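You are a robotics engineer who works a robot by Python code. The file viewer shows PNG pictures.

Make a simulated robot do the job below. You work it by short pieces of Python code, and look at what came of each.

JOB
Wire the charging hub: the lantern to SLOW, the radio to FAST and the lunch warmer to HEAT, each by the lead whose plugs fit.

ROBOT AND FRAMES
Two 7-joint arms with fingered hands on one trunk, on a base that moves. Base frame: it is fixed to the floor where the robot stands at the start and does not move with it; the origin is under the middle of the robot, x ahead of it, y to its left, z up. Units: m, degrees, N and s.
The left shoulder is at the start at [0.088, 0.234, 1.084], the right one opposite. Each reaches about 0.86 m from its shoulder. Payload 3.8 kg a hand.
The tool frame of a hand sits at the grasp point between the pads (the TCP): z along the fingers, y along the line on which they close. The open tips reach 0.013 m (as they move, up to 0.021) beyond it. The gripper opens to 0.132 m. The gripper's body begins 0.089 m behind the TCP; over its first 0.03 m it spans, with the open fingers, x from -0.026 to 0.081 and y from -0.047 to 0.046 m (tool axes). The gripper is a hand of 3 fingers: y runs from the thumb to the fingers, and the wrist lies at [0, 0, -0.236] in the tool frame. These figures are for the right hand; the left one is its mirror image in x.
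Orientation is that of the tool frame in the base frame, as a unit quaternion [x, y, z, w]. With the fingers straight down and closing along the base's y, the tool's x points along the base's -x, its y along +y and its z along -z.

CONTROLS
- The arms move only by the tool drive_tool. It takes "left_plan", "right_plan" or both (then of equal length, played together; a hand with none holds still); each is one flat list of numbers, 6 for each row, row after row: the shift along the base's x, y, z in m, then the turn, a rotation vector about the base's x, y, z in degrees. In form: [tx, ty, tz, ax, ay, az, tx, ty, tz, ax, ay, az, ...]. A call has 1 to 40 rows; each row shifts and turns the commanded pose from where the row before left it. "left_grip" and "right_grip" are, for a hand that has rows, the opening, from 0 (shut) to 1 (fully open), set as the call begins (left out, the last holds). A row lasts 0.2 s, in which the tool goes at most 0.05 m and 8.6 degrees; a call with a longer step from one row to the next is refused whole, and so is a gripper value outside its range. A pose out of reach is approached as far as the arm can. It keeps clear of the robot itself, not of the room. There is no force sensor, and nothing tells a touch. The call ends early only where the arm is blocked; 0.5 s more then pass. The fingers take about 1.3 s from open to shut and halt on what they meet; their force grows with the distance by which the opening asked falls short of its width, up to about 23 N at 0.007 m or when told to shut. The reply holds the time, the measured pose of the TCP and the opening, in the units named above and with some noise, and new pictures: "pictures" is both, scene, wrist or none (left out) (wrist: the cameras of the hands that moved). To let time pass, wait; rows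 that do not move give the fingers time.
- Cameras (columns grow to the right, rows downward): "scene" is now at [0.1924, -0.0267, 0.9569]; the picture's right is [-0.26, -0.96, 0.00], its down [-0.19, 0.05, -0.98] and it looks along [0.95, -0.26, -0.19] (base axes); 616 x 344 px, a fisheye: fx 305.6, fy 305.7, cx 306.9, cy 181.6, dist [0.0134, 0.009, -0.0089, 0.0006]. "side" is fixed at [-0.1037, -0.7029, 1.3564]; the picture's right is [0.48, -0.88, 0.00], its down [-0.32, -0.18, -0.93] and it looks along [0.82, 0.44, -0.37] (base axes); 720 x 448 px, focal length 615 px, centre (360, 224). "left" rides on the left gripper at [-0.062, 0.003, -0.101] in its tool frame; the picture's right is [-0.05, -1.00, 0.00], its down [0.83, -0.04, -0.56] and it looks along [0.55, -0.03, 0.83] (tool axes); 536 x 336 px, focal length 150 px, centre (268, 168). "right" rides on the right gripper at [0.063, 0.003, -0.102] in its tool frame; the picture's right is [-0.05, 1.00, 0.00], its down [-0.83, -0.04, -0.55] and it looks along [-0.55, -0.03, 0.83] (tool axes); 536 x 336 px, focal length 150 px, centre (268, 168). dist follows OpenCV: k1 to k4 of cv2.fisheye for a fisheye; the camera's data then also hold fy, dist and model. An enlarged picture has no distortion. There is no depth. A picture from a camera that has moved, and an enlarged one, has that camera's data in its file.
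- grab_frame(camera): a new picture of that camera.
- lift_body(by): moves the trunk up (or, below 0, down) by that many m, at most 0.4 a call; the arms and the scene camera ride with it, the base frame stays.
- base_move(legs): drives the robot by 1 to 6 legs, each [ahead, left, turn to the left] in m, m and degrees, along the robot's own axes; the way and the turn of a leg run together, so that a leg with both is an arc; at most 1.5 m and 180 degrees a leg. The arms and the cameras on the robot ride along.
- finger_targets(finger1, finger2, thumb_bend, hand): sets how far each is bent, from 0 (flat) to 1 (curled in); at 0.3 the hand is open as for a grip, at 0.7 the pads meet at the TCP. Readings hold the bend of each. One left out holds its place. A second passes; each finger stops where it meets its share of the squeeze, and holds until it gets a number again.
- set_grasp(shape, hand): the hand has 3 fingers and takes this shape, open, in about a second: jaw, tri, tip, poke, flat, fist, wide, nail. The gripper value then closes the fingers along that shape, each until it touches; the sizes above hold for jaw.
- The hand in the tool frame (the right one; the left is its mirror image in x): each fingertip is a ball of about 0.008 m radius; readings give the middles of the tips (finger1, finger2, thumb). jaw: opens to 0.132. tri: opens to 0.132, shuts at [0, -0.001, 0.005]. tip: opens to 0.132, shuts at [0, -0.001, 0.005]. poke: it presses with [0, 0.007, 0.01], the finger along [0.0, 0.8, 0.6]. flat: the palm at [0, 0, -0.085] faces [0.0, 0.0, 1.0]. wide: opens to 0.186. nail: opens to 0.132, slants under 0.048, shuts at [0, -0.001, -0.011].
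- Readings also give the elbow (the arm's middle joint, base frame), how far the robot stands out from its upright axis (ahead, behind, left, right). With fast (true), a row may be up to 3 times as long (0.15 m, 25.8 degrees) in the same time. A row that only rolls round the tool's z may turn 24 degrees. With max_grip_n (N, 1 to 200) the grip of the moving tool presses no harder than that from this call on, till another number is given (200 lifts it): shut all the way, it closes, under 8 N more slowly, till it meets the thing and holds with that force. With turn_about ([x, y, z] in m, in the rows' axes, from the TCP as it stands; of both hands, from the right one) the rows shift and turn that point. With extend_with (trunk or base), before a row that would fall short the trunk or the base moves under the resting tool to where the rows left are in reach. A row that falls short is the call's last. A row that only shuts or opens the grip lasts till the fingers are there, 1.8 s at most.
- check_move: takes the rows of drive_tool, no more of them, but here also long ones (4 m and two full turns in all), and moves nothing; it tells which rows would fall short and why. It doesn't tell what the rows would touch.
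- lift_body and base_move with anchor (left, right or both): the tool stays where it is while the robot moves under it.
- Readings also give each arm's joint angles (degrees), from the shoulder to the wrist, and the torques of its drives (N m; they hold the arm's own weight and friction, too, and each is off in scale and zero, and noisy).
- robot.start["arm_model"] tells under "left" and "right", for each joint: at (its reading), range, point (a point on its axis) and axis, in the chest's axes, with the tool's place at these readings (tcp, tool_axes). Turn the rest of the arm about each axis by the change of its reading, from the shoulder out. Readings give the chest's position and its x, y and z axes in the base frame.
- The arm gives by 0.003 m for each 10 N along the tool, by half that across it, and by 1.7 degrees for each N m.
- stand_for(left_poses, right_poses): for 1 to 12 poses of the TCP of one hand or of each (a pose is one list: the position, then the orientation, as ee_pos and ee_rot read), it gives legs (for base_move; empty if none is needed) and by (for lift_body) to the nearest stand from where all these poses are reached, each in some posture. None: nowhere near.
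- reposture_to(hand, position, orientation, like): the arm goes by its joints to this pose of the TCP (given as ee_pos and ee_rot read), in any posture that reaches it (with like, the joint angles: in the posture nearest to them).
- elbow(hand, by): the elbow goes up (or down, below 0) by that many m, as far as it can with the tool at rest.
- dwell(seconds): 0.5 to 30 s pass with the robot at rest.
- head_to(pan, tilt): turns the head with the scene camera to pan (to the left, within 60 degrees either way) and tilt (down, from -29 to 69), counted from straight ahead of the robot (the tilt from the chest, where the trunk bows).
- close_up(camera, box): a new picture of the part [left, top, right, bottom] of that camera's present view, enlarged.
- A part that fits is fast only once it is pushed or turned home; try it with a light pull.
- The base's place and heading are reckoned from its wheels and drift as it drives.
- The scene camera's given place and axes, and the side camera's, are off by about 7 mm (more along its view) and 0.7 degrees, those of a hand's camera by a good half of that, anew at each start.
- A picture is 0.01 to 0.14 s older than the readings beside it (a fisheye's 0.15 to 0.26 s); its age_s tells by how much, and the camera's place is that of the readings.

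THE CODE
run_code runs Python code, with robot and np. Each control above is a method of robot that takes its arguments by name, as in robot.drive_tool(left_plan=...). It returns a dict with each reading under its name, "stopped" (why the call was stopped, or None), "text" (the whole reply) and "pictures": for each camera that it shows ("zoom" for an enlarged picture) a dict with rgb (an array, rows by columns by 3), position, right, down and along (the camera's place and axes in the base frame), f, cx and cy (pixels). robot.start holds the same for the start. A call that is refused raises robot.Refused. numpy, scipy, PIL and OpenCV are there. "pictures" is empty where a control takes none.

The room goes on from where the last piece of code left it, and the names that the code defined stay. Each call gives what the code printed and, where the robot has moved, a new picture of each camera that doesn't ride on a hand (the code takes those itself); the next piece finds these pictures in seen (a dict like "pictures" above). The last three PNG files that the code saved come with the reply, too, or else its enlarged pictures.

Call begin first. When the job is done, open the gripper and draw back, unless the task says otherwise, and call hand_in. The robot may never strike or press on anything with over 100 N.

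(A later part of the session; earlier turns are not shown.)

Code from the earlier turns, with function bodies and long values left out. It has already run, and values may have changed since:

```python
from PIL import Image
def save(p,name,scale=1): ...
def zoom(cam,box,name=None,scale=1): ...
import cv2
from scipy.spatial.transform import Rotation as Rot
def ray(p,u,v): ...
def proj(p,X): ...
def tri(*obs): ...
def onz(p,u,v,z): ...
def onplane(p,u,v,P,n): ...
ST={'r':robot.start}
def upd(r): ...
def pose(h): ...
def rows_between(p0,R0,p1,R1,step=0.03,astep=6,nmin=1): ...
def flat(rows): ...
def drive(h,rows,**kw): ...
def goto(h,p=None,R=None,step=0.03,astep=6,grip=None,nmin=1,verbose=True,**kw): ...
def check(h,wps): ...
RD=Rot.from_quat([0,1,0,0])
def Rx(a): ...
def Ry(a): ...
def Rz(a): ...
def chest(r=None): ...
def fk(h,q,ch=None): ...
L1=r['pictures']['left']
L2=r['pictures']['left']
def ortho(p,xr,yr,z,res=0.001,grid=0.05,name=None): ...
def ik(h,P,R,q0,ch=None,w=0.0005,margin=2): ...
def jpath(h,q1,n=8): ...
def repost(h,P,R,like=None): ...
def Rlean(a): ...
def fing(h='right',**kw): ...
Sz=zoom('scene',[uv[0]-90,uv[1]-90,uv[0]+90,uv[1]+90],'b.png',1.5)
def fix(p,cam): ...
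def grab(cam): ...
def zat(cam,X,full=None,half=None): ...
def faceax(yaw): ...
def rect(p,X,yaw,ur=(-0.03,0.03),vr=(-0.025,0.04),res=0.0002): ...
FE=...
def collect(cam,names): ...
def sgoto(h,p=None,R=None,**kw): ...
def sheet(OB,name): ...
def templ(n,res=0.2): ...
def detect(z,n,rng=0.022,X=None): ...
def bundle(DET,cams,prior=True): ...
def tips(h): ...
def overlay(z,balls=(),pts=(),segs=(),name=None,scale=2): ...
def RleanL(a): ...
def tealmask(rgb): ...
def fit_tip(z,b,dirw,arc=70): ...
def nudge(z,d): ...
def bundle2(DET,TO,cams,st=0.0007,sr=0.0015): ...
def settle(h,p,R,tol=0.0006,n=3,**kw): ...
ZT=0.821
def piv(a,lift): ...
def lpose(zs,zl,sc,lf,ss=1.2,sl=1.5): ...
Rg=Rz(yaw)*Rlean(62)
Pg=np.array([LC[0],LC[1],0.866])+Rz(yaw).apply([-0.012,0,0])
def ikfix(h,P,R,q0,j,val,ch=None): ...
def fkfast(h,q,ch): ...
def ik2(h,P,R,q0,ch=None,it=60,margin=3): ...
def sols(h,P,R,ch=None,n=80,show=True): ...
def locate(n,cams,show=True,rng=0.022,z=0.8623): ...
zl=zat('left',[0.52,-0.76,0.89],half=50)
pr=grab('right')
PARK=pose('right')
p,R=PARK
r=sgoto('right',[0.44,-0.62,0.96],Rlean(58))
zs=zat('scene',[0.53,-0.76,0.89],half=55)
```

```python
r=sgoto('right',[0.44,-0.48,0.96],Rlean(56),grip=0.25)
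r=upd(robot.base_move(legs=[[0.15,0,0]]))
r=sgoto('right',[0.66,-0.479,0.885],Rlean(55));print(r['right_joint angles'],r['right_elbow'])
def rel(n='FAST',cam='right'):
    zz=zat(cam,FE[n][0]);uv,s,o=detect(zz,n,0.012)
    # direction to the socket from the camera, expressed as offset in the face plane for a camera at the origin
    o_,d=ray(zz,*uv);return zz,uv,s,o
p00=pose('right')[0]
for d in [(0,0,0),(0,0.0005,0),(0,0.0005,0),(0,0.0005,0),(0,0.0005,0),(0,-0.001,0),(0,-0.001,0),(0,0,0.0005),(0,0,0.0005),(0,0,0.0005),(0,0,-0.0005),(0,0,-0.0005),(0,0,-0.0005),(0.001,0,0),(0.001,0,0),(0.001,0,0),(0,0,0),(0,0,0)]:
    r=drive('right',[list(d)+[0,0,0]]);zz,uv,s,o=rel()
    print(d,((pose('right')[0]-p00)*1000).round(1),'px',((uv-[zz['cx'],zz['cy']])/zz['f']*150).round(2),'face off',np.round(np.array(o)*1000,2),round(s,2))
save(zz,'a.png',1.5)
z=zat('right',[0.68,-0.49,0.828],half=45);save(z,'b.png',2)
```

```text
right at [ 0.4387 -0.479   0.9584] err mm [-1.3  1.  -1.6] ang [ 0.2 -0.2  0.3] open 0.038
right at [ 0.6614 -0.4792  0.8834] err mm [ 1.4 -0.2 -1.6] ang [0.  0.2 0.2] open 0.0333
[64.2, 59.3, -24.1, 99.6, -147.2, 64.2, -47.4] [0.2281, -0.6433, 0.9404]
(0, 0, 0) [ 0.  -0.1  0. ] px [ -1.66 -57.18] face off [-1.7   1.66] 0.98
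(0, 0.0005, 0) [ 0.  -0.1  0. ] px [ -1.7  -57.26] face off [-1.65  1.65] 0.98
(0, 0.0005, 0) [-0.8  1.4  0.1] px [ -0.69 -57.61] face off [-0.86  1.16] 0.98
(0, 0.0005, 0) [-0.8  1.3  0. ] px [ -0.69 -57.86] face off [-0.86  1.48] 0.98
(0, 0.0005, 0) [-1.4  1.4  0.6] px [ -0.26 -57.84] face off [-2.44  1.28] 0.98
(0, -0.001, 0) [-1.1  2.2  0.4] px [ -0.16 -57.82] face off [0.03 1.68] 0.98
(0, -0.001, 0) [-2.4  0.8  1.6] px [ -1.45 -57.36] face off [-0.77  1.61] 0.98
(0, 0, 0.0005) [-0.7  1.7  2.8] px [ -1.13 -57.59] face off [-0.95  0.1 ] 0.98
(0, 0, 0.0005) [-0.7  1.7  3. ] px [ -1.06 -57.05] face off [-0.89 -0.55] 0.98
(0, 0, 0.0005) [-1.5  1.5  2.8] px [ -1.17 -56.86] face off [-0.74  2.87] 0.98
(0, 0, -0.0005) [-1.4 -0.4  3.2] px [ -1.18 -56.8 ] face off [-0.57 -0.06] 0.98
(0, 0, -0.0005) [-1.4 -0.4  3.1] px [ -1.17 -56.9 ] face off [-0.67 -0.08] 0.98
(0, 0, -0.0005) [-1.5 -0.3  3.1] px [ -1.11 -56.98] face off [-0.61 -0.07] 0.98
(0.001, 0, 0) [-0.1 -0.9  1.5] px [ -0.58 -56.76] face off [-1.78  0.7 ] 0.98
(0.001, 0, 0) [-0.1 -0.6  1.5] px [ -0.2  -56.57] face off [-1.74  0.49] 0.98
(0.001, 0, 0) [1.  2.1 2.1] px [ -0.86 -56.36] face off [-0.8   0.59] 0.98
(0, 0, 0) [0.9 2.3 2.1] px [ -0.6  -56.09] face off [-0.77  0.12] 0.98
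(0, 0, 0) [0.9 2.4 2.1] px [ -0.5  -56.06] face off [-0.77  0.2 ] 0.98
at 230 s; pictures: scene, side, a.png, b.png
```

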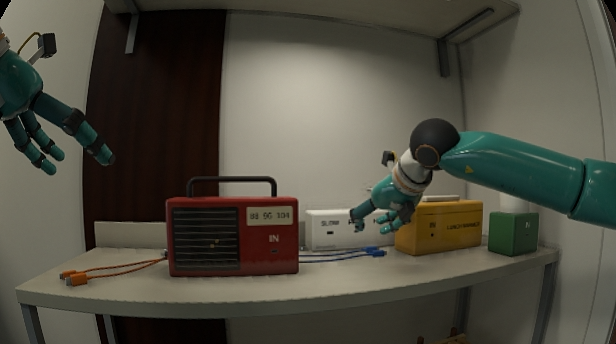

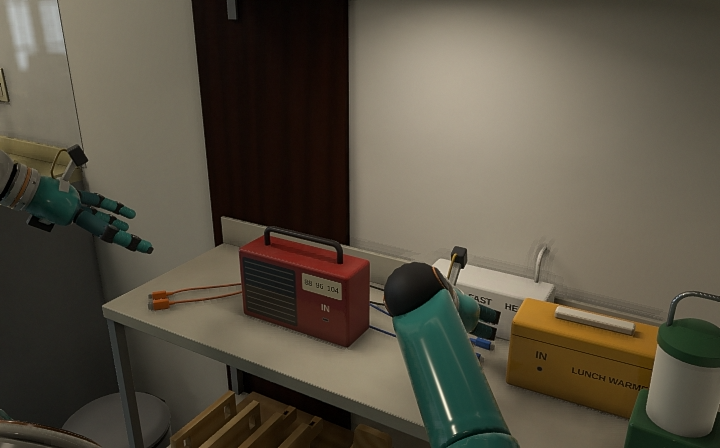

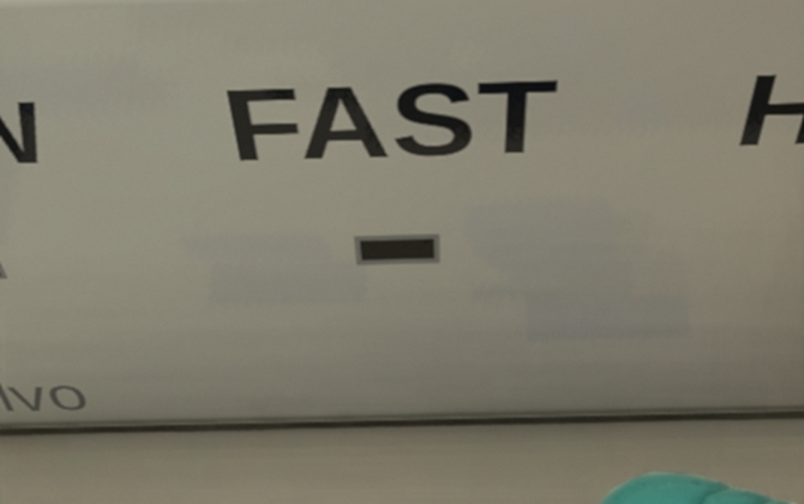

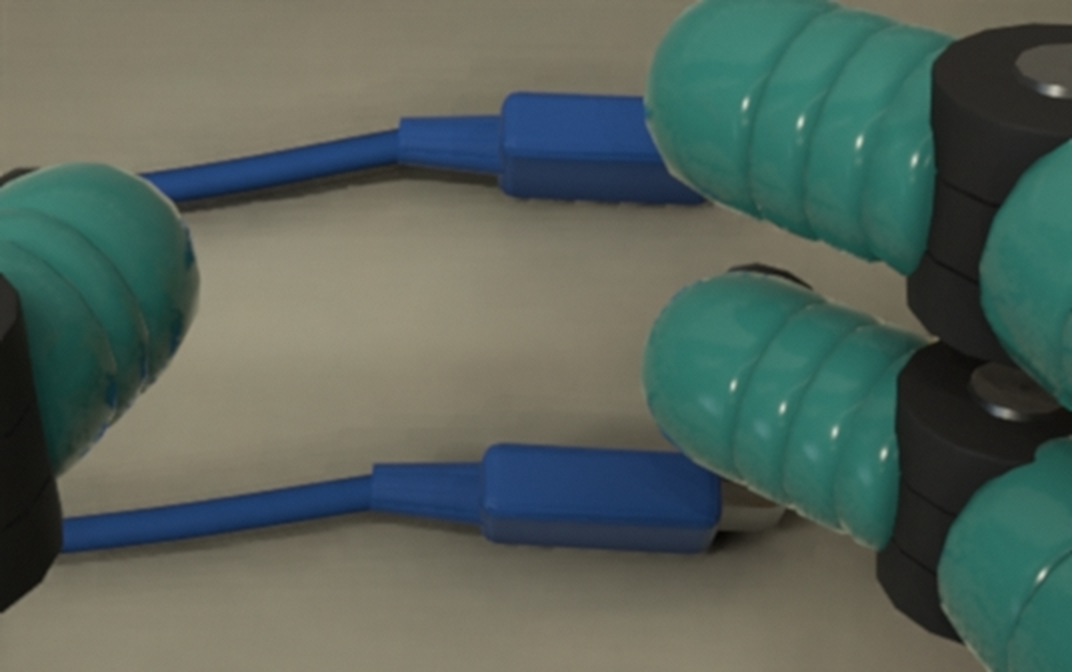

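```python
r=sgoto('right',[0.66,-0.49,0.885],Rlean(36),grip=0.7)
upd(robot.dwell(seconds=0.5))
za=zat('right',[0.68,-0.505,0.828],half=45);save(za,'a.png',2)
r=sgoto('right',[0.60,-0.50,0.93],Rlean(55))
zb=zat('scene',[0.665,-0.505,0.828],half=25);
Image.fromarray(rect(zb,[0.664,-0.505,0.828],0,(-0.04,0.03),(-0.012,0.022),0.00007)).save('b.png')
ortho(za,(0.65,0.715),(-0.535,-0.47),0.8305,0.00007,grid=0.005,name='c.png')
print(za['position'])
```

```text
right at [ 0.6589 -0.4864  0.8846] err mm [-1.1  3.6 -0.4] ang [-0.  -0.1  0.1] open 0.0886
right at [ 0.6009 -0.5063  0.9295] err mm [ 0.9 -6.3 -0.5] ang [-0.2 -0.  -0.4] open 0.0952
[ 0.6486 -0.4889  1.0094]
at 233 s; pictures: scene, side, a.png, b.png, c.png
```

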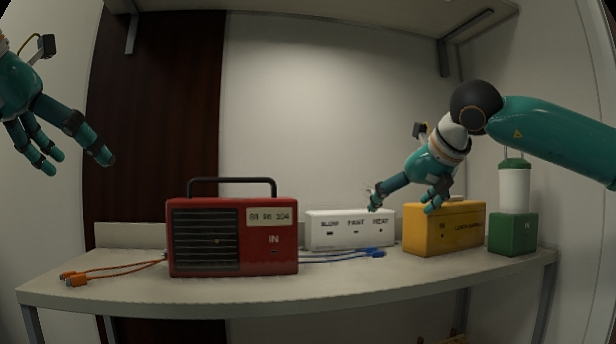

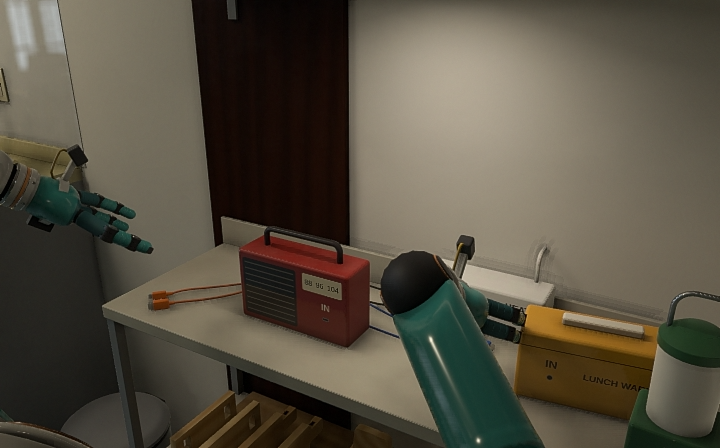

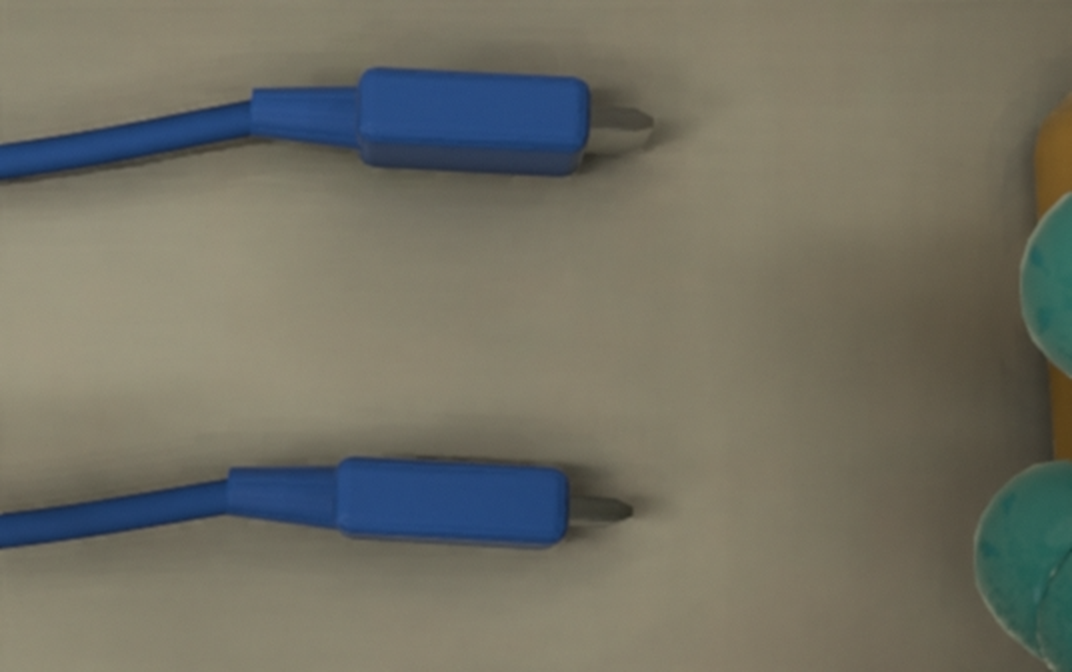

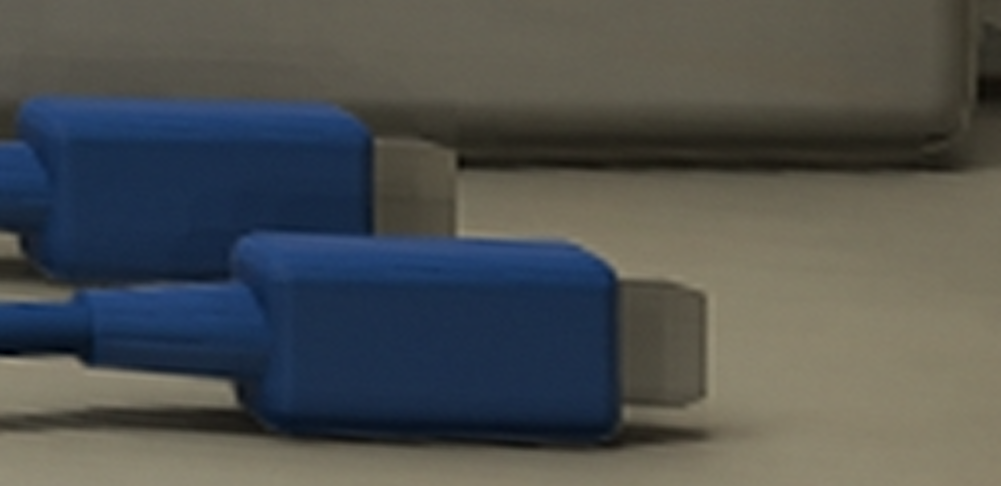

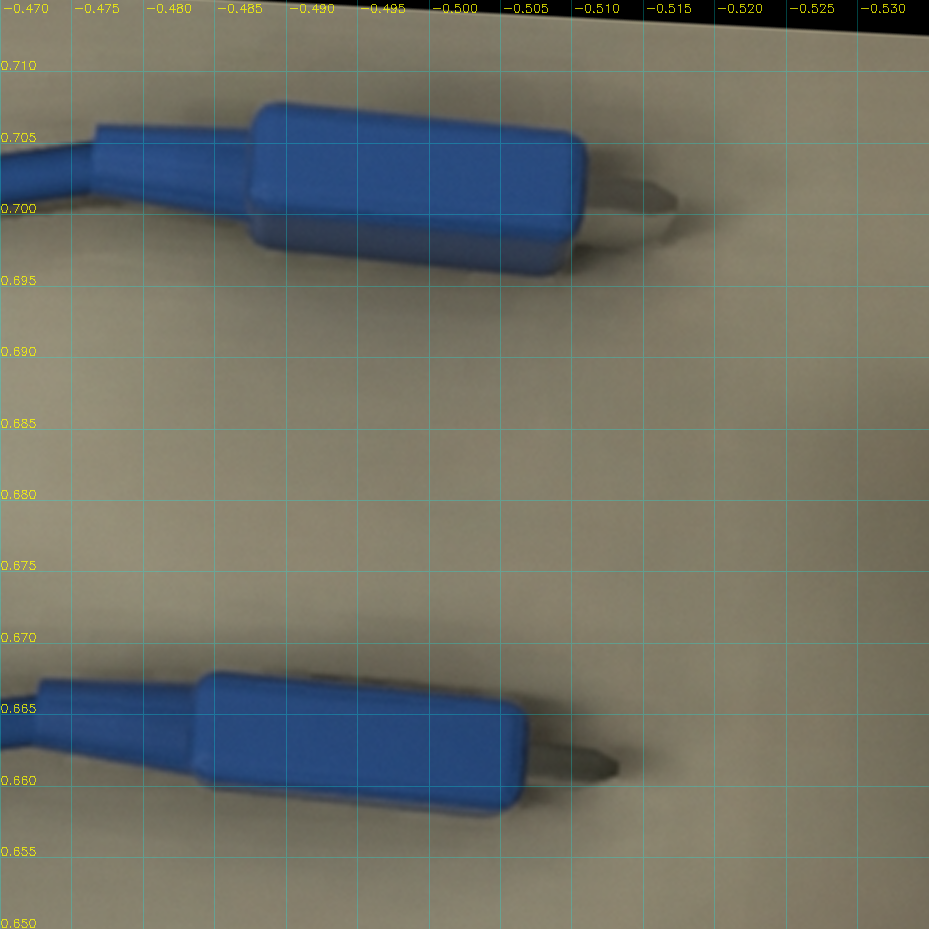

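```python
r=sgoto('right',[0.50,-0.55,0.97],Rlean(58),grip=0.6)
WARM0=FE['warm'][0].copy();RADIO0=FE['radio'][0].copy()
X=locate('warm',['right','scene']);FE['warm'][0]=X
zw=zat('right',[0.65,-0.66,0.88],half=120);save(zw,'b.png',2)
r=sgoto('left',[0.42,-0.16,0.95],RD)
r=upd(robot.head_to(pan=0,tilt=-29))
ims=[];JZ=[]
for g in [0.06,0.22,0.5,1.0]:
    r=drive('left',[[0]*6],left_grip=g);r=upd(robot.dwell(seconds=0.6))
    z=zat('scene',pose('left')[0]+[0,0,0.055],half=100);JZ.append((z,pose('left'),np.array(r['left_fingertips'])))
    # rectify on the tool's y-z plane through the near face of the thumb
    p,R=pose('left');ys=np.arange(0.1,-0.1,-0.0004);zs_=np.arange(-0.16,0.03,0.0004)
    Y,Z=np.meshgrid(ys,zs_);Xp=np.where(Y>0,0.022,0.010)
    uv=proj(z,p+R.apply(np.stack([Xp.ravel(),Y.ravel(),Z.ravel()],1))).reshape(Y.shape+(2,)).astype(np.float32)
    im=cv2.remap(np.ascontiguousarray(z['rgb']),uv[...,0],uv[...,1],cv2.INTER_CUBIC);im=np.clip(im*1.8,0,255).astype(np.uint8)
    ims.append(im);print(r['left_fingertips'])
Image.fromarray(np.vstack([np.hstack(ims[:2]),np.hstack(ims[2:])])).save('a.png')
```

```text
right at [ 0.5006 -0.5482  0.9722] err mm [0.6 1.8 2.2] ang [0.2 0.1 0.1] open 0.0783
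   warm right 0.42 [2.  6.7] [ 0.6304 -0.6032  0.8623]
   warm scene 0.35 [-9.   6.5] [ 0.6566 -0.6153  0.8623]
left at [ 0.4195 -0.1611  0.9499] err mm [-0.5 -1.1 -0.1] ang [0.1 0.  0.1] open 0.1052
[[-0.0117, 0.0128, 0.005], [0.0119, 0.0121, 0.0048], [-0.0001, -0.0123, 0.0043]]
[[-0.0125, 0.0227, 0.005], [0.012, 0.0229, 0.0048], [-0.0001, -0.0233, 0.0034]]
[[-0.0122, 0.0414, 0.0054], [0.0117, 0.041, 0.0048], [0.0, -0.0422, 0.0039]]
[[-0.013, 0.0746, 0.0069], [0.0122, 0.0752, 0.0061], [0.0, -0.0743, 0.0036]]
at 246 s; pictures: scene, side, b.png, a.png
```

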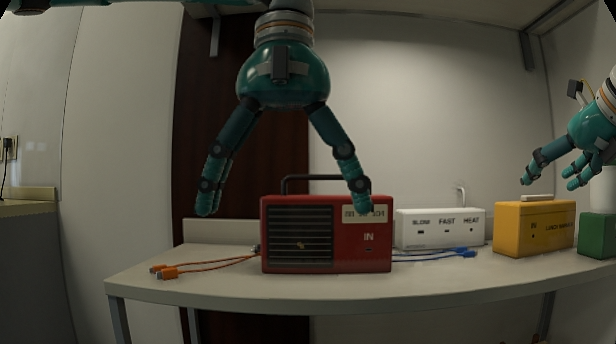

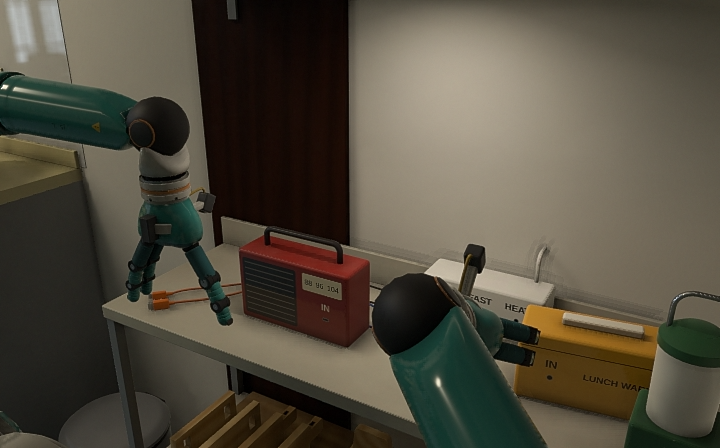

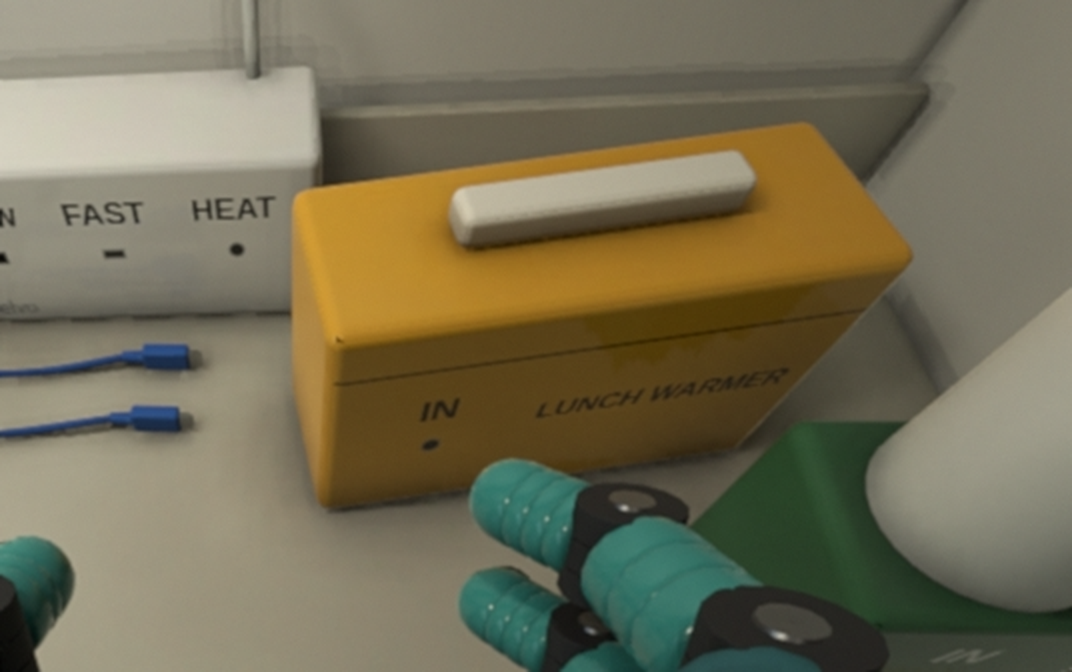

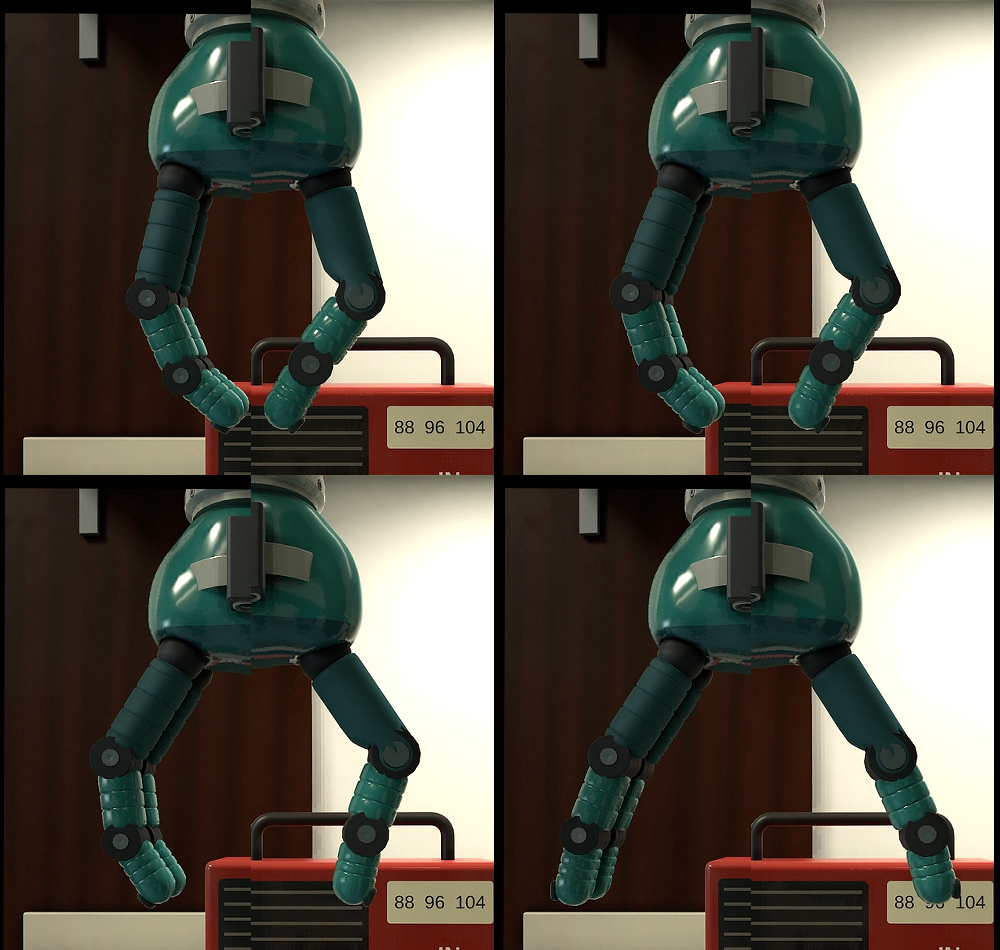

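```python
print('warmer FL,FR,BL',onz(zw,326/2,509/2,ZT),onz(zw,740/2,449/2,ZT),onz(zw,294/2,385/2,ZT),'socket',onz(zw,430/2,444/2,0.8623))
print('top corners',[onz(zw,u/2,v/2,0.931).round(4) for u,v in [(338,342),(910,255),(297,194),(808,124)]])
print('hub',onz(zw,290/2,313/2,ZT),onplane(zw,310/2,165/2,[0.733,0,0],[1,0,0]),onz(zw,310/2,68/2,0.906))
print('upstand',onplane(zw,600/2,100/2,[0.795,0,0],[1,0,0]),onplane(zw,928/2,90/2,[0.785,0,0],[1,0,0]))
L2f=fix(L2,'left');L1f=fix(L1,'left')
print('radio',onz(L1f,673/2,326/2,ZT),onz(L1f,680/2,258/2,ZT),onz(L1f,457/2,87/2,ZT),onz(L1f,440/2,398/2,ZT), onz(L1f,950/2,136/2,ZT),onz(L1f,946/2,207/2,ZT))
print('radio top',onplane(fix(Sz,'scene'),140/1.5,432/1.5,[0.598,0,0],[1,0,0]),onplane(fix(Sz,'scene'),610/1.5,452/1.5,[0.695,0,0],[1,0,0]))
```

```text
warmer FL,FR,BL [ 0.6104 -0.5742  0.821 ] [ 0.6318 -0.7698  0.821 ] [ 0.6851 -0.5633  0.821 ] socket [ 0.6127 -0.6148  0.8623]
top corners [array([ 0.6008, -0.5724,  0.931 ]), array([ 0.6238, -0.7542,  0.931 ]), array([ 0.6706, -0.5636,  0.931 ]), array([ 0.6916, -0.7471,  0.931 ])]
hub [ 0.7351 -0.5638  0.821 ] [ 0.733  -0.5727  0.9009] [ 0.7943 -0.5763  0.906 ]
upstand [ 0.795  -0.7176  0.884 ] [ 0.785  -0.8685  0.8849]
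radio [ 0.6064 -0.1129  0.821 ] [ 0.6763 -0.115   0.821 ] [0.8294 0.1177 0.821 ] [0.5204 0.1249 0.821 ] [ 0.8135 -0.3838  0.821 ] [ 0.7428 -0.3887  0.821 ]
radio top [ 0.598  -0.3145  0.9448] [ 0.695  -0.5526  0.9246]
at 246 s; pictures: none, as the robot has not moved
```

```python
FE['warm']=[np.array([0.6127,-0.6148,0.8623]),6.3]
for n in ('SLOW','FAST','HEAT'): FE[n][1]=-2.15
BOX={'table':((0.655,-0.37),(0.155,0.49),-2.2,(0.79,ZT)),'upstand':((0.815,-0.37),(0.012,0.49),-2.2,(0.79,0.882)),'wall':((0.925,-0.37),(0.1,2),-2.2,(0,2.5)),
 'radio':((0.636,-0.214),(0.037,0.103),-2,(ZT,0.947)),'rhandle':((0.636,-0.214),(0.007,0.064),-2,(ZT,0.98)),
 'hub':((0.7353+0.033,-0.4804),(0.033,0.094),-2.15,(ZT,0.906)),'warm':((0.657,-0.668),(0.038,0.101),6.3,(ZT,0.93)),'whandle':((0.657,-0.668),(0.01,0.046),6.3,(ZT,0.942)),
 'lbase':((0.540,-0.765),(0.037,0.046),-4,(ZT,0.903)),'ltop':((0.540,-0.765),(0.036,0.036),-4,(ZT,1.06)),
 'rwall':((0.5,-0.975),(2,0.1),-2.2,(0,2.5)),'shelf':((0.70,-0.37),(0.16,0.55),-2.2,(1.37,1.43)),'counter':((0.55,0.95),(0.35,0.47),-2.2,(0,1.12))}
JT={'f':dict(t=[-0.01,12.5,22.8,41,74.5],d=[(20,-7),(27.6,-9.6),(37.6,-10.8),(52,-13.2),(68,-16)],k=[(35,-39),(41.2,-40.4),(48,-42.8),(55.6,-46.4),(55.6,-46.8)],b=(28,-88)),
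    't':dict(t=[-0.01,12.3,23.3,42.2,74.3],d=[(16,-13),(24,-14.4),(32.4,-15.2),(46,-16.4),(71,-16.4)],k=[(38,-40),(44.4,-41.2),(50.8,-42.8),(58.4,-48.8),(56.4,-46.8)],b=(31,-88))}
def digit(kind,x,ty):
    J=JT[kind];s=1 if kind=='f' else -1;ty=abs(ty)*1000
    g=lambda key:np.array([np.interp(ty,J['t'],[a[i] for a in J[key]]) for i in (0,1)])
    ch=[np.array([ty,5 if kind=='f' else 4]),g('d'),g('k'),np.array(J['b'],float)];out=[]
    for i,(a,b) in enumerate(zip(ch[:-1],ch[1:])):
        for t in np.linspace(0,1,4 if i<2 else 5)[(1 if i else 0):]:
            p=a+(b-a)*t;rad=[8,8.7,10.5][i]
            if t==1 and i<2: rad=[10,11.5][i]
            out.append([x,s*p[0]/1000,p[1]/1000,rad/1000])
    return out
def hand_spheres(h,ys):
    m=1 if h=='right' else -1
    S=digit('f',0.012*m,ys[0])+digit('f',-0.012*m,ys[1])+digit('t',0,ys[2]);lab=['f1']*11+['f2']*11+['th']*11
    body=[[0,y,-0.112,0.028] for y in (-0.019,0,0.019)]+[[0,0,z,0.036] for z in (-0.135,-0.16,-0.185,-0.21)]+[[0,0,-0.236,0.046]]
    cam=[[0.066*m,0,-0.105,0.019],[0.045*m,0,-0.125,0.012],[0.06*m,0,-0.135,0.012]]+[[-0.042*m,0,z,0.014] for z in (-0.112,-0.135)]
    return np.array(S+body+cam),lab+['body']*len(body)+['cam']*len(cam)
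def place(S,p,R): return np.c_[p+R.apply(S[:,:3]),S[:,3]]
def boxdist(P,b):
    (cx,cy),(hx,hy),yaw,(z0,z1)=b;Q=Rz(-yaw).apply(P-np.array([cx,cy,(z0+z1)/2]));d=abs(Q)-np.array([hx,hy,(z1-z0)/2])
    return np.linalg.norm(np.maximum(d,0),axis=1)+np.minimum(d.max(1),0)
def envclear(W,lab,skip=()):
    out={}
    for n,b in BOX.items():
        if n in skip: continue
        d=boxdist(W[:,:3],b)-W[:,3];i=d.argmin();out[n]=(d[i],lab[i])
    return out
def pairclear(A,la,B,lb):
    D=np.linalg.norm(A[:,None,:3]-B[None,:,:3],axis=2)-A[:,None,3]-B[None,:,3];out={}
    for a in set(la):
        for b in set(lb):
            out[(a,b)]=D[np.ix_([x==a for x in la],[x==b for x in lb])].min()
    return sorted([(round(v*1000,1),k) for k,v in out.items()])
# plug frame: x forward (origin at body front), y wide direction (left), z thin direction (up)
def pinch_pose(w,lean,s,give=0.001):
    D=w+0.016-2*give;a=np.degrees(np.arcsin(0.012/D));ty=np.sqrt(D*D-0.012**2)/2
    R=Rlean(lean)*Rz(-a*SG);c=np.array([0.006,0,0.0045])
    return np.array([s,0,0])-R.apply(c),R,ty,a
SG=-1
p,R,ty,a=pinch_pose(0.0123,60,-0.012);print(a,ty,p+R.apply([0.012,ty,0.005]),p+R.apply([0,-ty,0.004]))
SG=1
p,R,ty,a=pinch_pose(0.0123,60,-0.012);print(a,ty,p+R.apply([0.012,ty,0.005]),p+R.apply([0,-ty,0.004]))
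```

```text
27.146920452915637 0.011701388806462246 [-0.0116 -0.0131 -0.0003] [-0.0124  0.0131  0.0003]
27.146920452915637 0.011701388806462246 [-0.0062 -0.0077  0.009 ] [-0.0178  0.0077 -0.009 ]
at 246 s; pictures: none, as the robot has not moved
```

```python
SG=-1
def left_pose(side,s,off,yaw=0,xc=0.0):
    # side=+1: left hand lies on the plug's +y side (thumb up); -1: on the -y side (thumb down). camera toward the tip
    z=np.array([0,-side,0.]);x=np.array([-1,0,0.]);y=np.cross(z,x);R=Rot.from_matrix(np.stack([x,y,z],1))*Rz(yaw)
    return np.array([s,side*off,0])-R.apply([xc,0,0.0045]),R
for side in (1,-1):
  for lean in (55,62,70):
    for mode,sl,sr in [('3pt',-0.0115,-0.0175),('3pt',-0.008,-0.014),('2ptR',-0.005,-0.015),('2ptF',-0.005,-0.015)]:
        p,R,ty,a=pinch_pose(0.0123,lean,sr,0.0005)
        SR,lr=hand_spheres('right',[ty,0.041,ty]);A=place(SR,p,R)
        if mode=='3pt':
            pl,Rl=left_pose(side,sl,0.0035);SL,ll=hand_spheres('left',[0.0115,0.0115,0.0115])
        elif mode=='2ptF':  # front finger (x=-0.012) and thumb; rear finger open
            al=np.degrees(np.arcsin(12/23));pl,Rl=left_pose(side,sl,0.0035,-al,-0.006);SL,ll=hand_spheres('left',[0.0098,0.04,0.0098])
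        else:
            al=np.degrees(np.arcsin(12/23));pl,Rl=left_pose(side,sl,0.0035,al,0.006);SL,ll=hand_spheres('left',[0.04,0.0098,0.0098])
        B=place(SL,pl,Rl)
        print(side,lean,mode,sl,sr,pairclear(A,lr,B,ll)[:4],(B[[0,11,22],:3]*1000).round().tolist() if lean==55 else '')
for lean in (55,62,70):
    p,R,ty,a=pinch_pose(0.0123,lean,-0.014);SR,lr=hand_spheres('right',[ty,ty+0.01,ty])
    W=place(SR,FE['FAST'][0]+p,R);print(lean,{k:(round(v[0]*1000),v[1]) for k,v in envclear(W,lr).items() if v[0]<0.04})
```

```text
1 55 3pt -0.0115 -0.0175 [(np.float64(0.1), ('th', 'th')), (np.float64(0.8), ('th', 'f2')), (np.float64(5.1), ('f1', 'f2')), (np.float64(5.9), ('f1', 'th'))] [[1.0, 3.0, -12.0], [-24.0, 3.0, -12.0], [-12.0, 4.0, 12.0]]
1 55 3pt -0.008 -0.014 [(np.float64(0.1), ('th', 'th')), (np.float64(0.8), ('th', 'f2')), (np.float64(5.1), ('f1', 'f2')), (np.float64(5.9), ('f1', 'th'))] [[4.0, 3.0, -12.0], [-20.0, 3.0, -12.0], [-8.0, 4.0, 12.0]]
1 55 2ptR -0.005 -0.015 [(np.float64(-2.4), ('th', 'th')), (np.float64(3.0), ('th', 'f2')), (np.float64(6.2), ('f1', 'f2')), (np.float64(7.3), ('f1', 'th'))] [[31.0, 3.0, -25.0], [-5.0, 3.0, -11.0], [-5.0, 4.0, 11.0]]
1 55 2ptF -0.005 -0.015 [(np.float64(2.1), ('th', 'th')), (np.float64(3.0), ('th', 'f1')), (np.float64(6.2), ('f1', 'f1')), (np.float64(7.3), ('f1', 'th'))] [[-5.0, 3.0, -11.0], [-41.0, 3.0, -25.0], [-5.0, 4.0, 11.0]]
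1 62 3pt -0.0115 -0.0175 [(np.float64(0.2), ('th', 'th')), (np.float64(0.8), ('th', 'f2')), (np.float64(5.1), ('f1', 'f2')), (np.float64(5.9), ('f1', 'th'))] 
1 62 3pt -0.008 -0.014 [(np.float64(0.2), ('th', 'th')), (np.float64(0.8), ('th', 'f2')), (np.float64(5.1), ('f1', 'f2')), (np.float64(5.9), ('f1', 'th'))] 
1 62 2ptR -0.005 -0.015 [(np.float64(-0.1), ('th', 'th')), (np.float64(3.0), ('th', 'f2')), (np.float64(6.3), ('f1', 'f2')), (np.float64(7.2), ('f1', 'th'))] 
1 62 2ptF -0.005 -0.015 [(np.float64(2.1), ('th', 'th')), (np.float64(3.0), ('th', 'f1')), (np.float64(6.3), ('f1', 'f1')), (np.float64(7.2), ('f1', 'th'))] 
1 70 3pt -0.0115 -0.0175 [(np.float64(0.2), ('th', 'th')), (np.float64(0.7), ('th', 'f2')), (np.float64(5.2), ('f1', 'f2')), (np.float64(5.9), ('f1', 'th'))] 
1 70 3pt -0.008 -0.014 [(np.float64(0.2), ('th', 'th')), (np.float64(0.7), ('th', 'f2')), (np.float64(5.2), ('f1', 'f2')), (np.float64(5.9), ('f1', 'th'))] 
1 70 2ptR -0.005 -0.015 [(np.float64(1.4), ('th', 'th')), (np.float64(2.9), ('th', 'f2')), (np.float64(6.3), ('f1', 'f2')), (np.float64(7.2), ('f1', 'th'))] 
1 70 2ptF -0.005 -0.015 [(np.float64(2.2), ('th', 'th')), (np.float64(2.9), ('th', 'f1')), (np.float64(6.3), ('f1', 'f1')), (np.float64(7.2), ('f1', 'th'))] 
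-1 55 3pt -0.0115 -0.0175 [(np.float64(-0.2), ('f1', 'th')), (np.float64(1.1), ('f1', 'f2')), (np.float64(4.8), ('th', 'f2')), (np.float64(6.2), ('th', 'th'))] [[1.0, -3.0, 12.0], [-24.0, -3.0, 12.0], [-12.0, -4.0, -12.0]]
-1 55 3pt -0.008 -0.014 [(np.float64(-0.2), ('f1', 'th')), (np.float64(1.1), ('f1', 'f2')), (np.float64(4.8), ('th', 'f2')), (np.float64(6.2), ('th', 'th'))] [[4.0, -3.0, 12.0], [-20.0, -3.0, 12.0], [-8.0, -4.0, -12.0]]
-1 55 2ptR -0.005 -0.015 [(np.float64(0.9), ('f1', 'th')), (np.float64(2.5), ('f1', 'f2')), (np.float64(2.5), ('f2', 'th')), (np.float64(6.6), ('th', 'f2'))] [[31.0, -3.0, 25.0], [-5.0, -3.0, 11.0], [-5.0, -4.0, -11.0]]
-1 55 2ptF -0.005 -0.015 [(np.float64(1.6), ('f1', 'th')), (np.float64(2.6), ('f1', 'f1')), (np.float64(3.8), ('f1', 'f2')), (np.float64(6.6), ('th', 'f1'))] [[-5.0, -3.0, 11.0], [-41.0, -3.0, 25.0], [-5.0, -4.0, -11.0]]
-1 62 3pt -0.0115 -0.0175 [(np.float64(-0.2), ('f1', 'th')), (np.float64(1.1), ('f1', 'f2')), (np.float64(4.9), ('th', 'f2')), (np.float64(5.0), ('f2', 'th'))] 
-1 62 3pt -0.008 -0.014 [(np.float64(-0.2), ('f1', 'th')), (np.float64(1.1), ('f1', 'f2')), (np.float64(4.9), ('th', 'f2')), (np.float64(5.0), ('f2', 'th'))] 
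-1 62 2ptR -0.005 -0.015 [(np.float64(-0.9), ('f2', 'th')), (np.float64(1.0), ('f1', 'th')), (np.float64(2.5), ('f1', 'f2')), (np.float64(6.6), ('th', 'f2'))] 
-1 62 2ptF -0.005 -0.015 [(np.float64(1.6), ('f1', 'th')), (np.float64(2.5), ('f1', 'f1')), (np.float64(6.7), ('th', 'f1')), (np.float64(7.6), ('th', 'th'))] 
-1 70 3pt -0.0115 -0.0175 [(np.float64(-0.1), ('f1', 'th')), (np.float64(0.8), ('f2', 'th')), (np.float64(1.1), ('f1', 'f2')), (np.float64(4.9), ('th', 'f2'))] 
-1 70 3pt -0.008 -0.014 [(np.float64(-0.1), ('f1', 'th')), (np.float64(0.8), ('f2', 'th')), (np.float64(1.1), ('f1', 'f2')), (np.float64(4.9), ('th', 'f2'))] 
-1 70 2ptR -0.005 -0.015 [(np.float64(-4.7), ('f2', 'th')), (np.float64(1.0), ('f1', 'th')), (np.float64(2.4), ('f1', 'f2')), (np.float64(6.7), ('th', 'f2'))] 
-1 70 2ptF -0.005 -0.015 [(np.float64(1.7), ('f1', 'th')), (np.float64(2.4), ('f1', 'f1')), (np.float64(6.7), ('th', 'f1')), (np.float64(7.6), ('th', 'th'))] 
55 {'table': (12, 'f2'), 'hub': (5, 'f1'), 'warm': (34, 'f1')}
62 {'table': (10, 'f2'), 'hub': (5, 'f1'), 'warm': (34, 'f1')}
70 {'table': (6, 'f2'), 'hub': (5, 'f1'), 'warm': (34, 'f1')}
at 246 s; pictures: none, as the robot has not moved
```

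```python
EST={h:pose(h) for h in ('left','right')}
def upd(r):
    if 'left_ee_pos' in r:
        ST['r']=r
        for h in EST:
            p,R=pose(h);pe,Re=EST[h]
            if np.linalg.norm(p-pe)>0.005 or (R*Re.inv()).magnitude()>0.03: EST[h]=(p,R)
    if r.get('stopped'): print('STOPPED:',r['stopped'])
    return r
def drive(h,rows,**kw):
    r=None
    for i in range(0,len(rows),40):
        pe,Re=EST[h]
        for row in rows[i:i+40]:
            pe=pe+np.array(row[:3]);Re=Rot.from_rotvec(row[3:],degrees=True)*Re
        r=robot.drive_tool(**{h+'_plan':flat(rows[i:i+40])},**kw);EST[h]=(pe,Re);upd(r)
        p,R=pose(h);pe,Re=EST[h]
        if np.abs(np.array(rows)).sum()>0:
            EST[h]=(pe+0.3*(p-pe),Rot.from_rotvec(0.3*(R*Re.inv()).as_rotvec())*Re)
        if r.get('stopped') or 'out of reach' in r['text']:
            print('SHORT:',[l for l in r['text'].split('\n') if 'reach' in l]);break
    return r
def cur_spheres(h,p=None,R=None,ys=None,q=None):
    if p is None: p,R=EST[h]
    if ys is None: ys=[t[1] for t in ST['r'][h+'_fingertips']]
    S,lab=hand_spheres(h,ys);W=place(S,p,R)
    q,e,pts=ik2(h,p,R,ST['r'][h+'_joint angles'] if q is None else q,margin=0)
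    arm=np.array([list(pts[5]+(pts[3]-pts[5])*t)+[0.05+0.015*t] for t in (0.25,0.5,0.75,1)])
    return np.vstack([W,arm]),lab+['arm']*4,q
def pathclear(h,p,R,ys=None,skip=(),other=True):
    p0,R0=EST[h];n=int(max(2,np.linalg.norm(p-p0)/0.012,(R*R0.inv()).magnitude()/0.08))+1;best={};q=None
    o='left' if h=='right' else 'right';B,lb,_=cur_spheres(o);rv=(R*R0.inv()).as_rotvec()
    for t in np.linspace(0,1,n):
        W,lab,q=cur_spheres(h,p0+(p-p0)*t,Rot.from_rotvec(rv*t)*R0,ys,q);c=envclear(W,lab,skip)
        if other:
            D=np.linalg.norm(W[:,None,:3]-B[None,:,:3],axis=2)-W[:,None,3]-B[None,:,3];i,j=np.unravel_index(D.argmin(),D.shape);c['other']=(D[i,j],lab[i]+'/'+lb[j])
        for k,v in c.items():
            if k not in best or v[0]<best[k][0]: best[k]=(v[0],v[1],round(t,2))
    return best
def mv(h,p=None,R=None,grip=None,margin=0.008,skip=(),other=True,step=0.025,astep=6,dry=False,quiet=False,**kw):
    p0,R0=EST[h];p=p0 if p is None else np.array(p,float);R=R0 if R is None else R
    ys=[abs(t[1]) for t in ST['r'][h+'_fingertips']];c=pathclear(h,p,R,ys,skip,other)
    if grip is not None:
        c2=pathclear(h,p,R,[grip*0.066+0.0085]*3,skip,other)
        c={k:min(c[k],c2[k],key=lambda v:v[0]) for k in c};kw[h+'_grip']=float(grip)
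    near={k:(round(v[0]*1000),v[1],float(v[2])) for k,v in c.items() if v[0]<0.025}
    t=check(h,[(p,R)]) if (np.linalg.norm(p-p0)>0.004 or (R*R0.inv()).magnitude()>0.03) else 'every row'
    if min(v[0] for v in c.values())<margin or not t.startswith('every row') or dry:
        print('NOT MOVED',h,near,t.split('\n')[0])
        if dry: return None
        raise RuntimeError('move not made')
    r=drive(h,rows_between(p0,R0,p,R,step,astep),**kw);p1,R1=pose(h)
    if not quiet: print(h,p1,'err',((p1-p)*1000).round(1),np.round((R1*R.inv()).as_rotvec(degrees=True),1),'open',r[h+'_opening'],'q',np.round(r[h+'_joint angles']).astype(int).tolist(),near)
    return r
r=mv('left',[0.47,-0.02,0.96],Rz(60)*RD,grip=0.3)
r=mv('left',[0.555,0.03,0.875],Rz(135)*RD)
r=upd(robot.head_to(pan=22,tilt=-8))
zl=zat('left',[0.56,0.035,0.83],half=45);save(zl,'a.png',2)
zs=zat('scene',[0.56,0.035,0.835],half=30);save(zs,'b.png',1.5)
ortho(zl,(0.52,0.61),(-0.01,0.09),0.836,0.0001,grid=0.01,name='c.png')
```

```text
left [ 0.4707 -0.0194  0.9595] err [ 0.7  0.6 -0.5] [-0.4  0.2  0.3] open 0.0393 q [135, 66, -95, 97, -68, 85, 27] {}
left [0.555  0.0293 0.8748] err [ 0.  -0.7 -0.2] [ 0.1  0.1 -0.3] open 0.0396 q [128, 60, -104, 78, -68, 76, 84] {}
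at 253 s; pictures: scene, side, a.png, b.png, c.png
```

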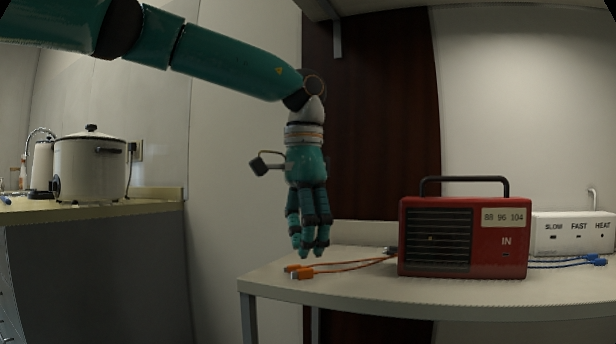

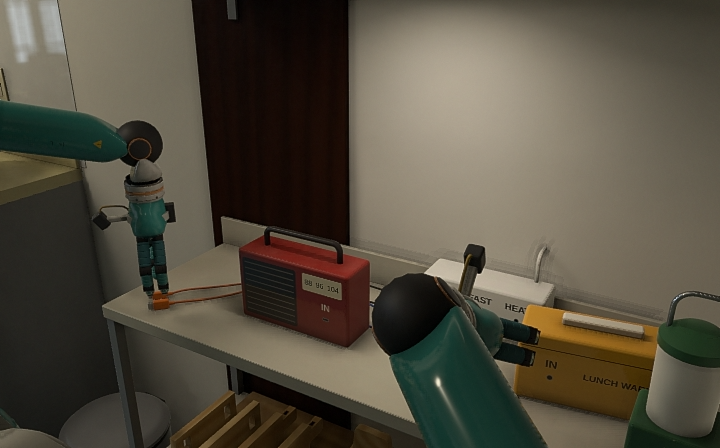

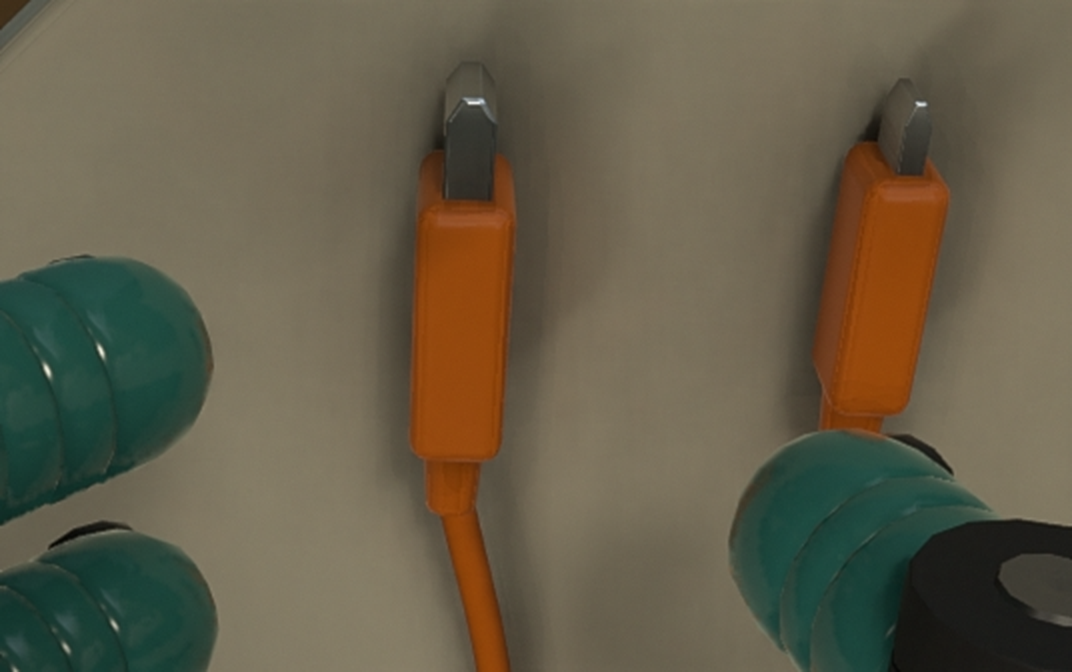

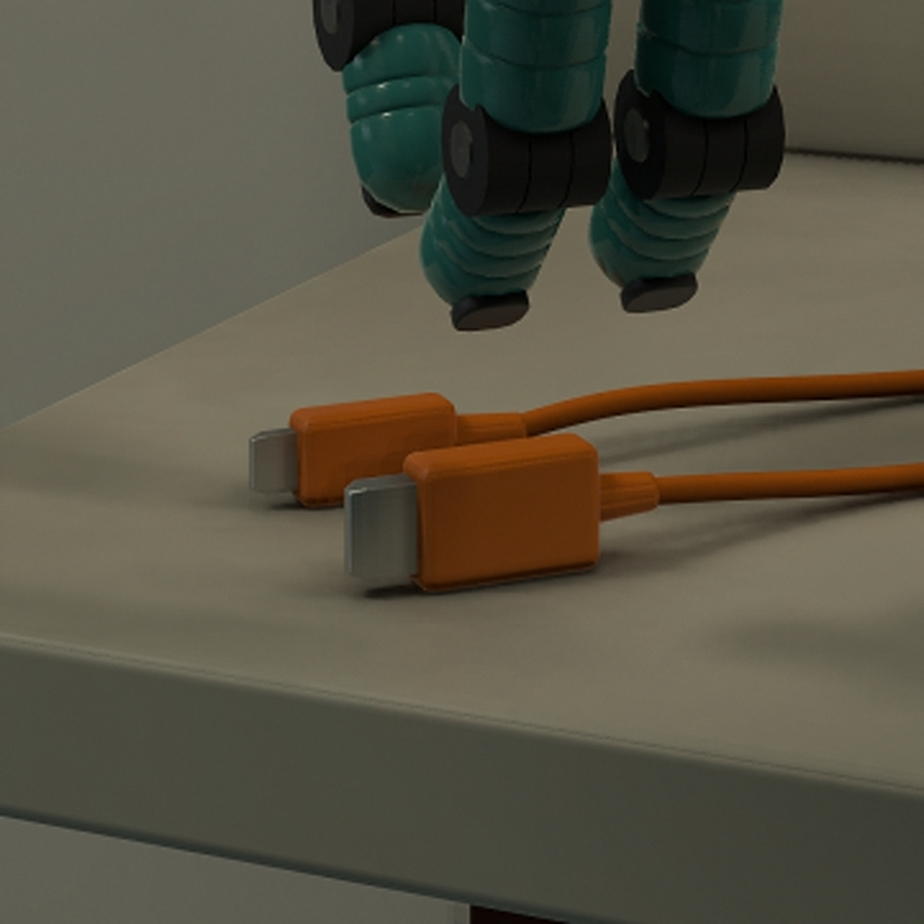

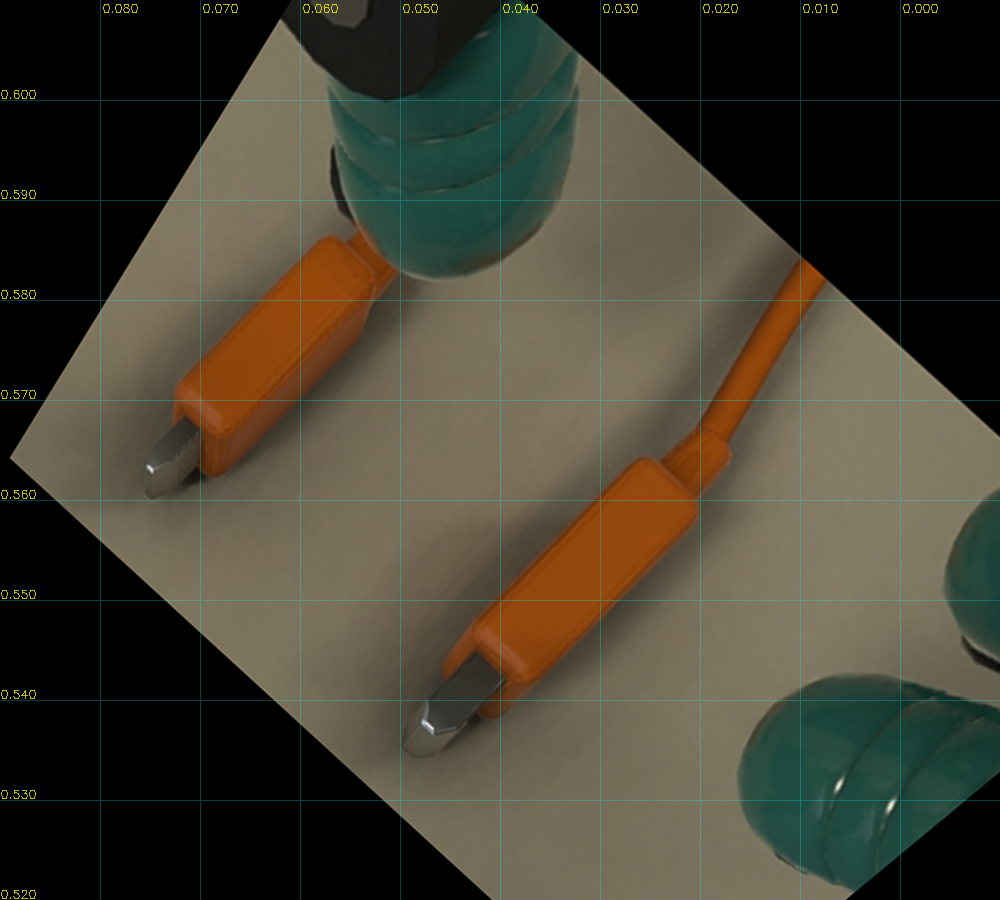

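```python
PL={'A':dict(L=0.0255,W=0.016,T=0.008,sl=0.0095,sw=0.012,st=0.0045,ch=0.002,tw=0.0105,tt=0.0018,rl=0.010),
    'C':dict(L=0.023,W=0.0123,T=0.0075,sl=0.0065,sw=0.0083,st=0.0025,ch=0.002,tw=0.007,tt=0.001,rl=0.011)}
def plug_segs(k,p,R):
    m=PL[k];segs=[]
    def ring(x,w,t): return [np.array([x,a*w/2,b*t/2]) for a,b in [(1,1),(-1,1),(-1,-1),(1,-1)]]
    def prism(r0,r1):
        for i in range(4): segs.extend([(r0[i],r0[(i+1)%4]),(r1[i],r1[(i+1)%4]),(r0[i],r1[i])])
    prism(ring(-m['L'],m['W'],m['T']),ring(0,m['W'],m['T']))
    prism(ring(0,m['sw'],m['st']),ring(m['sl']-m['ch'],m['sw'],m['st']));prism(ring(m['sl']-m['ch'],m['sw'],m['st']),ring(m['sl'],m['tw'],m['tt']))
    segs.append((np.array([-m['L'],0,0]),np.array([-m['L']-m['rl'],0,0])))
    return [(p+R.apply(a),p+R.apply(b)) for a,b in segs]
t1=tri((zl,472/2,103/2),(zs,347/1.5,490/1.5));t2=tri((zl,470/2,63/2),(zs,348/1.5,572/1.5));t3=tri((zl,452/2,503/2),(zs,658/1.5,488/1.5))
print(t1,t2,t3)
tipc=(t1[0]+t2[0])/2;u=tipc-t3[0];print(np.linalg.norm(u),np.degrees(np.arctan2(u[1],u[0])),u[2])
yawp=np.degrees(np.arctan2(u[1],u[0]));Rp=Rz(yawp)*Rx(90);pp=tipc-Rp.apply([PL['A']['sl'],0,0]);print(pp)
overlay(zl,segs=plug_segs('A',pp,Rp),name='a.png');overlay(zs,segs=plug_segs('A',pp,Rp),name='b.png',scale=1.5)
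```

```text
(array([0.5392, 0.0447, 0.8337]), array([0.002, 0.002])) (array([0.539 , 0.0447, 0.823 ]), array([0.0021, 0.0021])) (array([0.5709, 0.0132, 0.8278]), array([0.0027, 0.0027]))
0.04469559319774068 135.2853027677736 0.0005778907819585788
[0.5458 0.038  0.8283]
at 253 s; pictures: a.png, b.png
```

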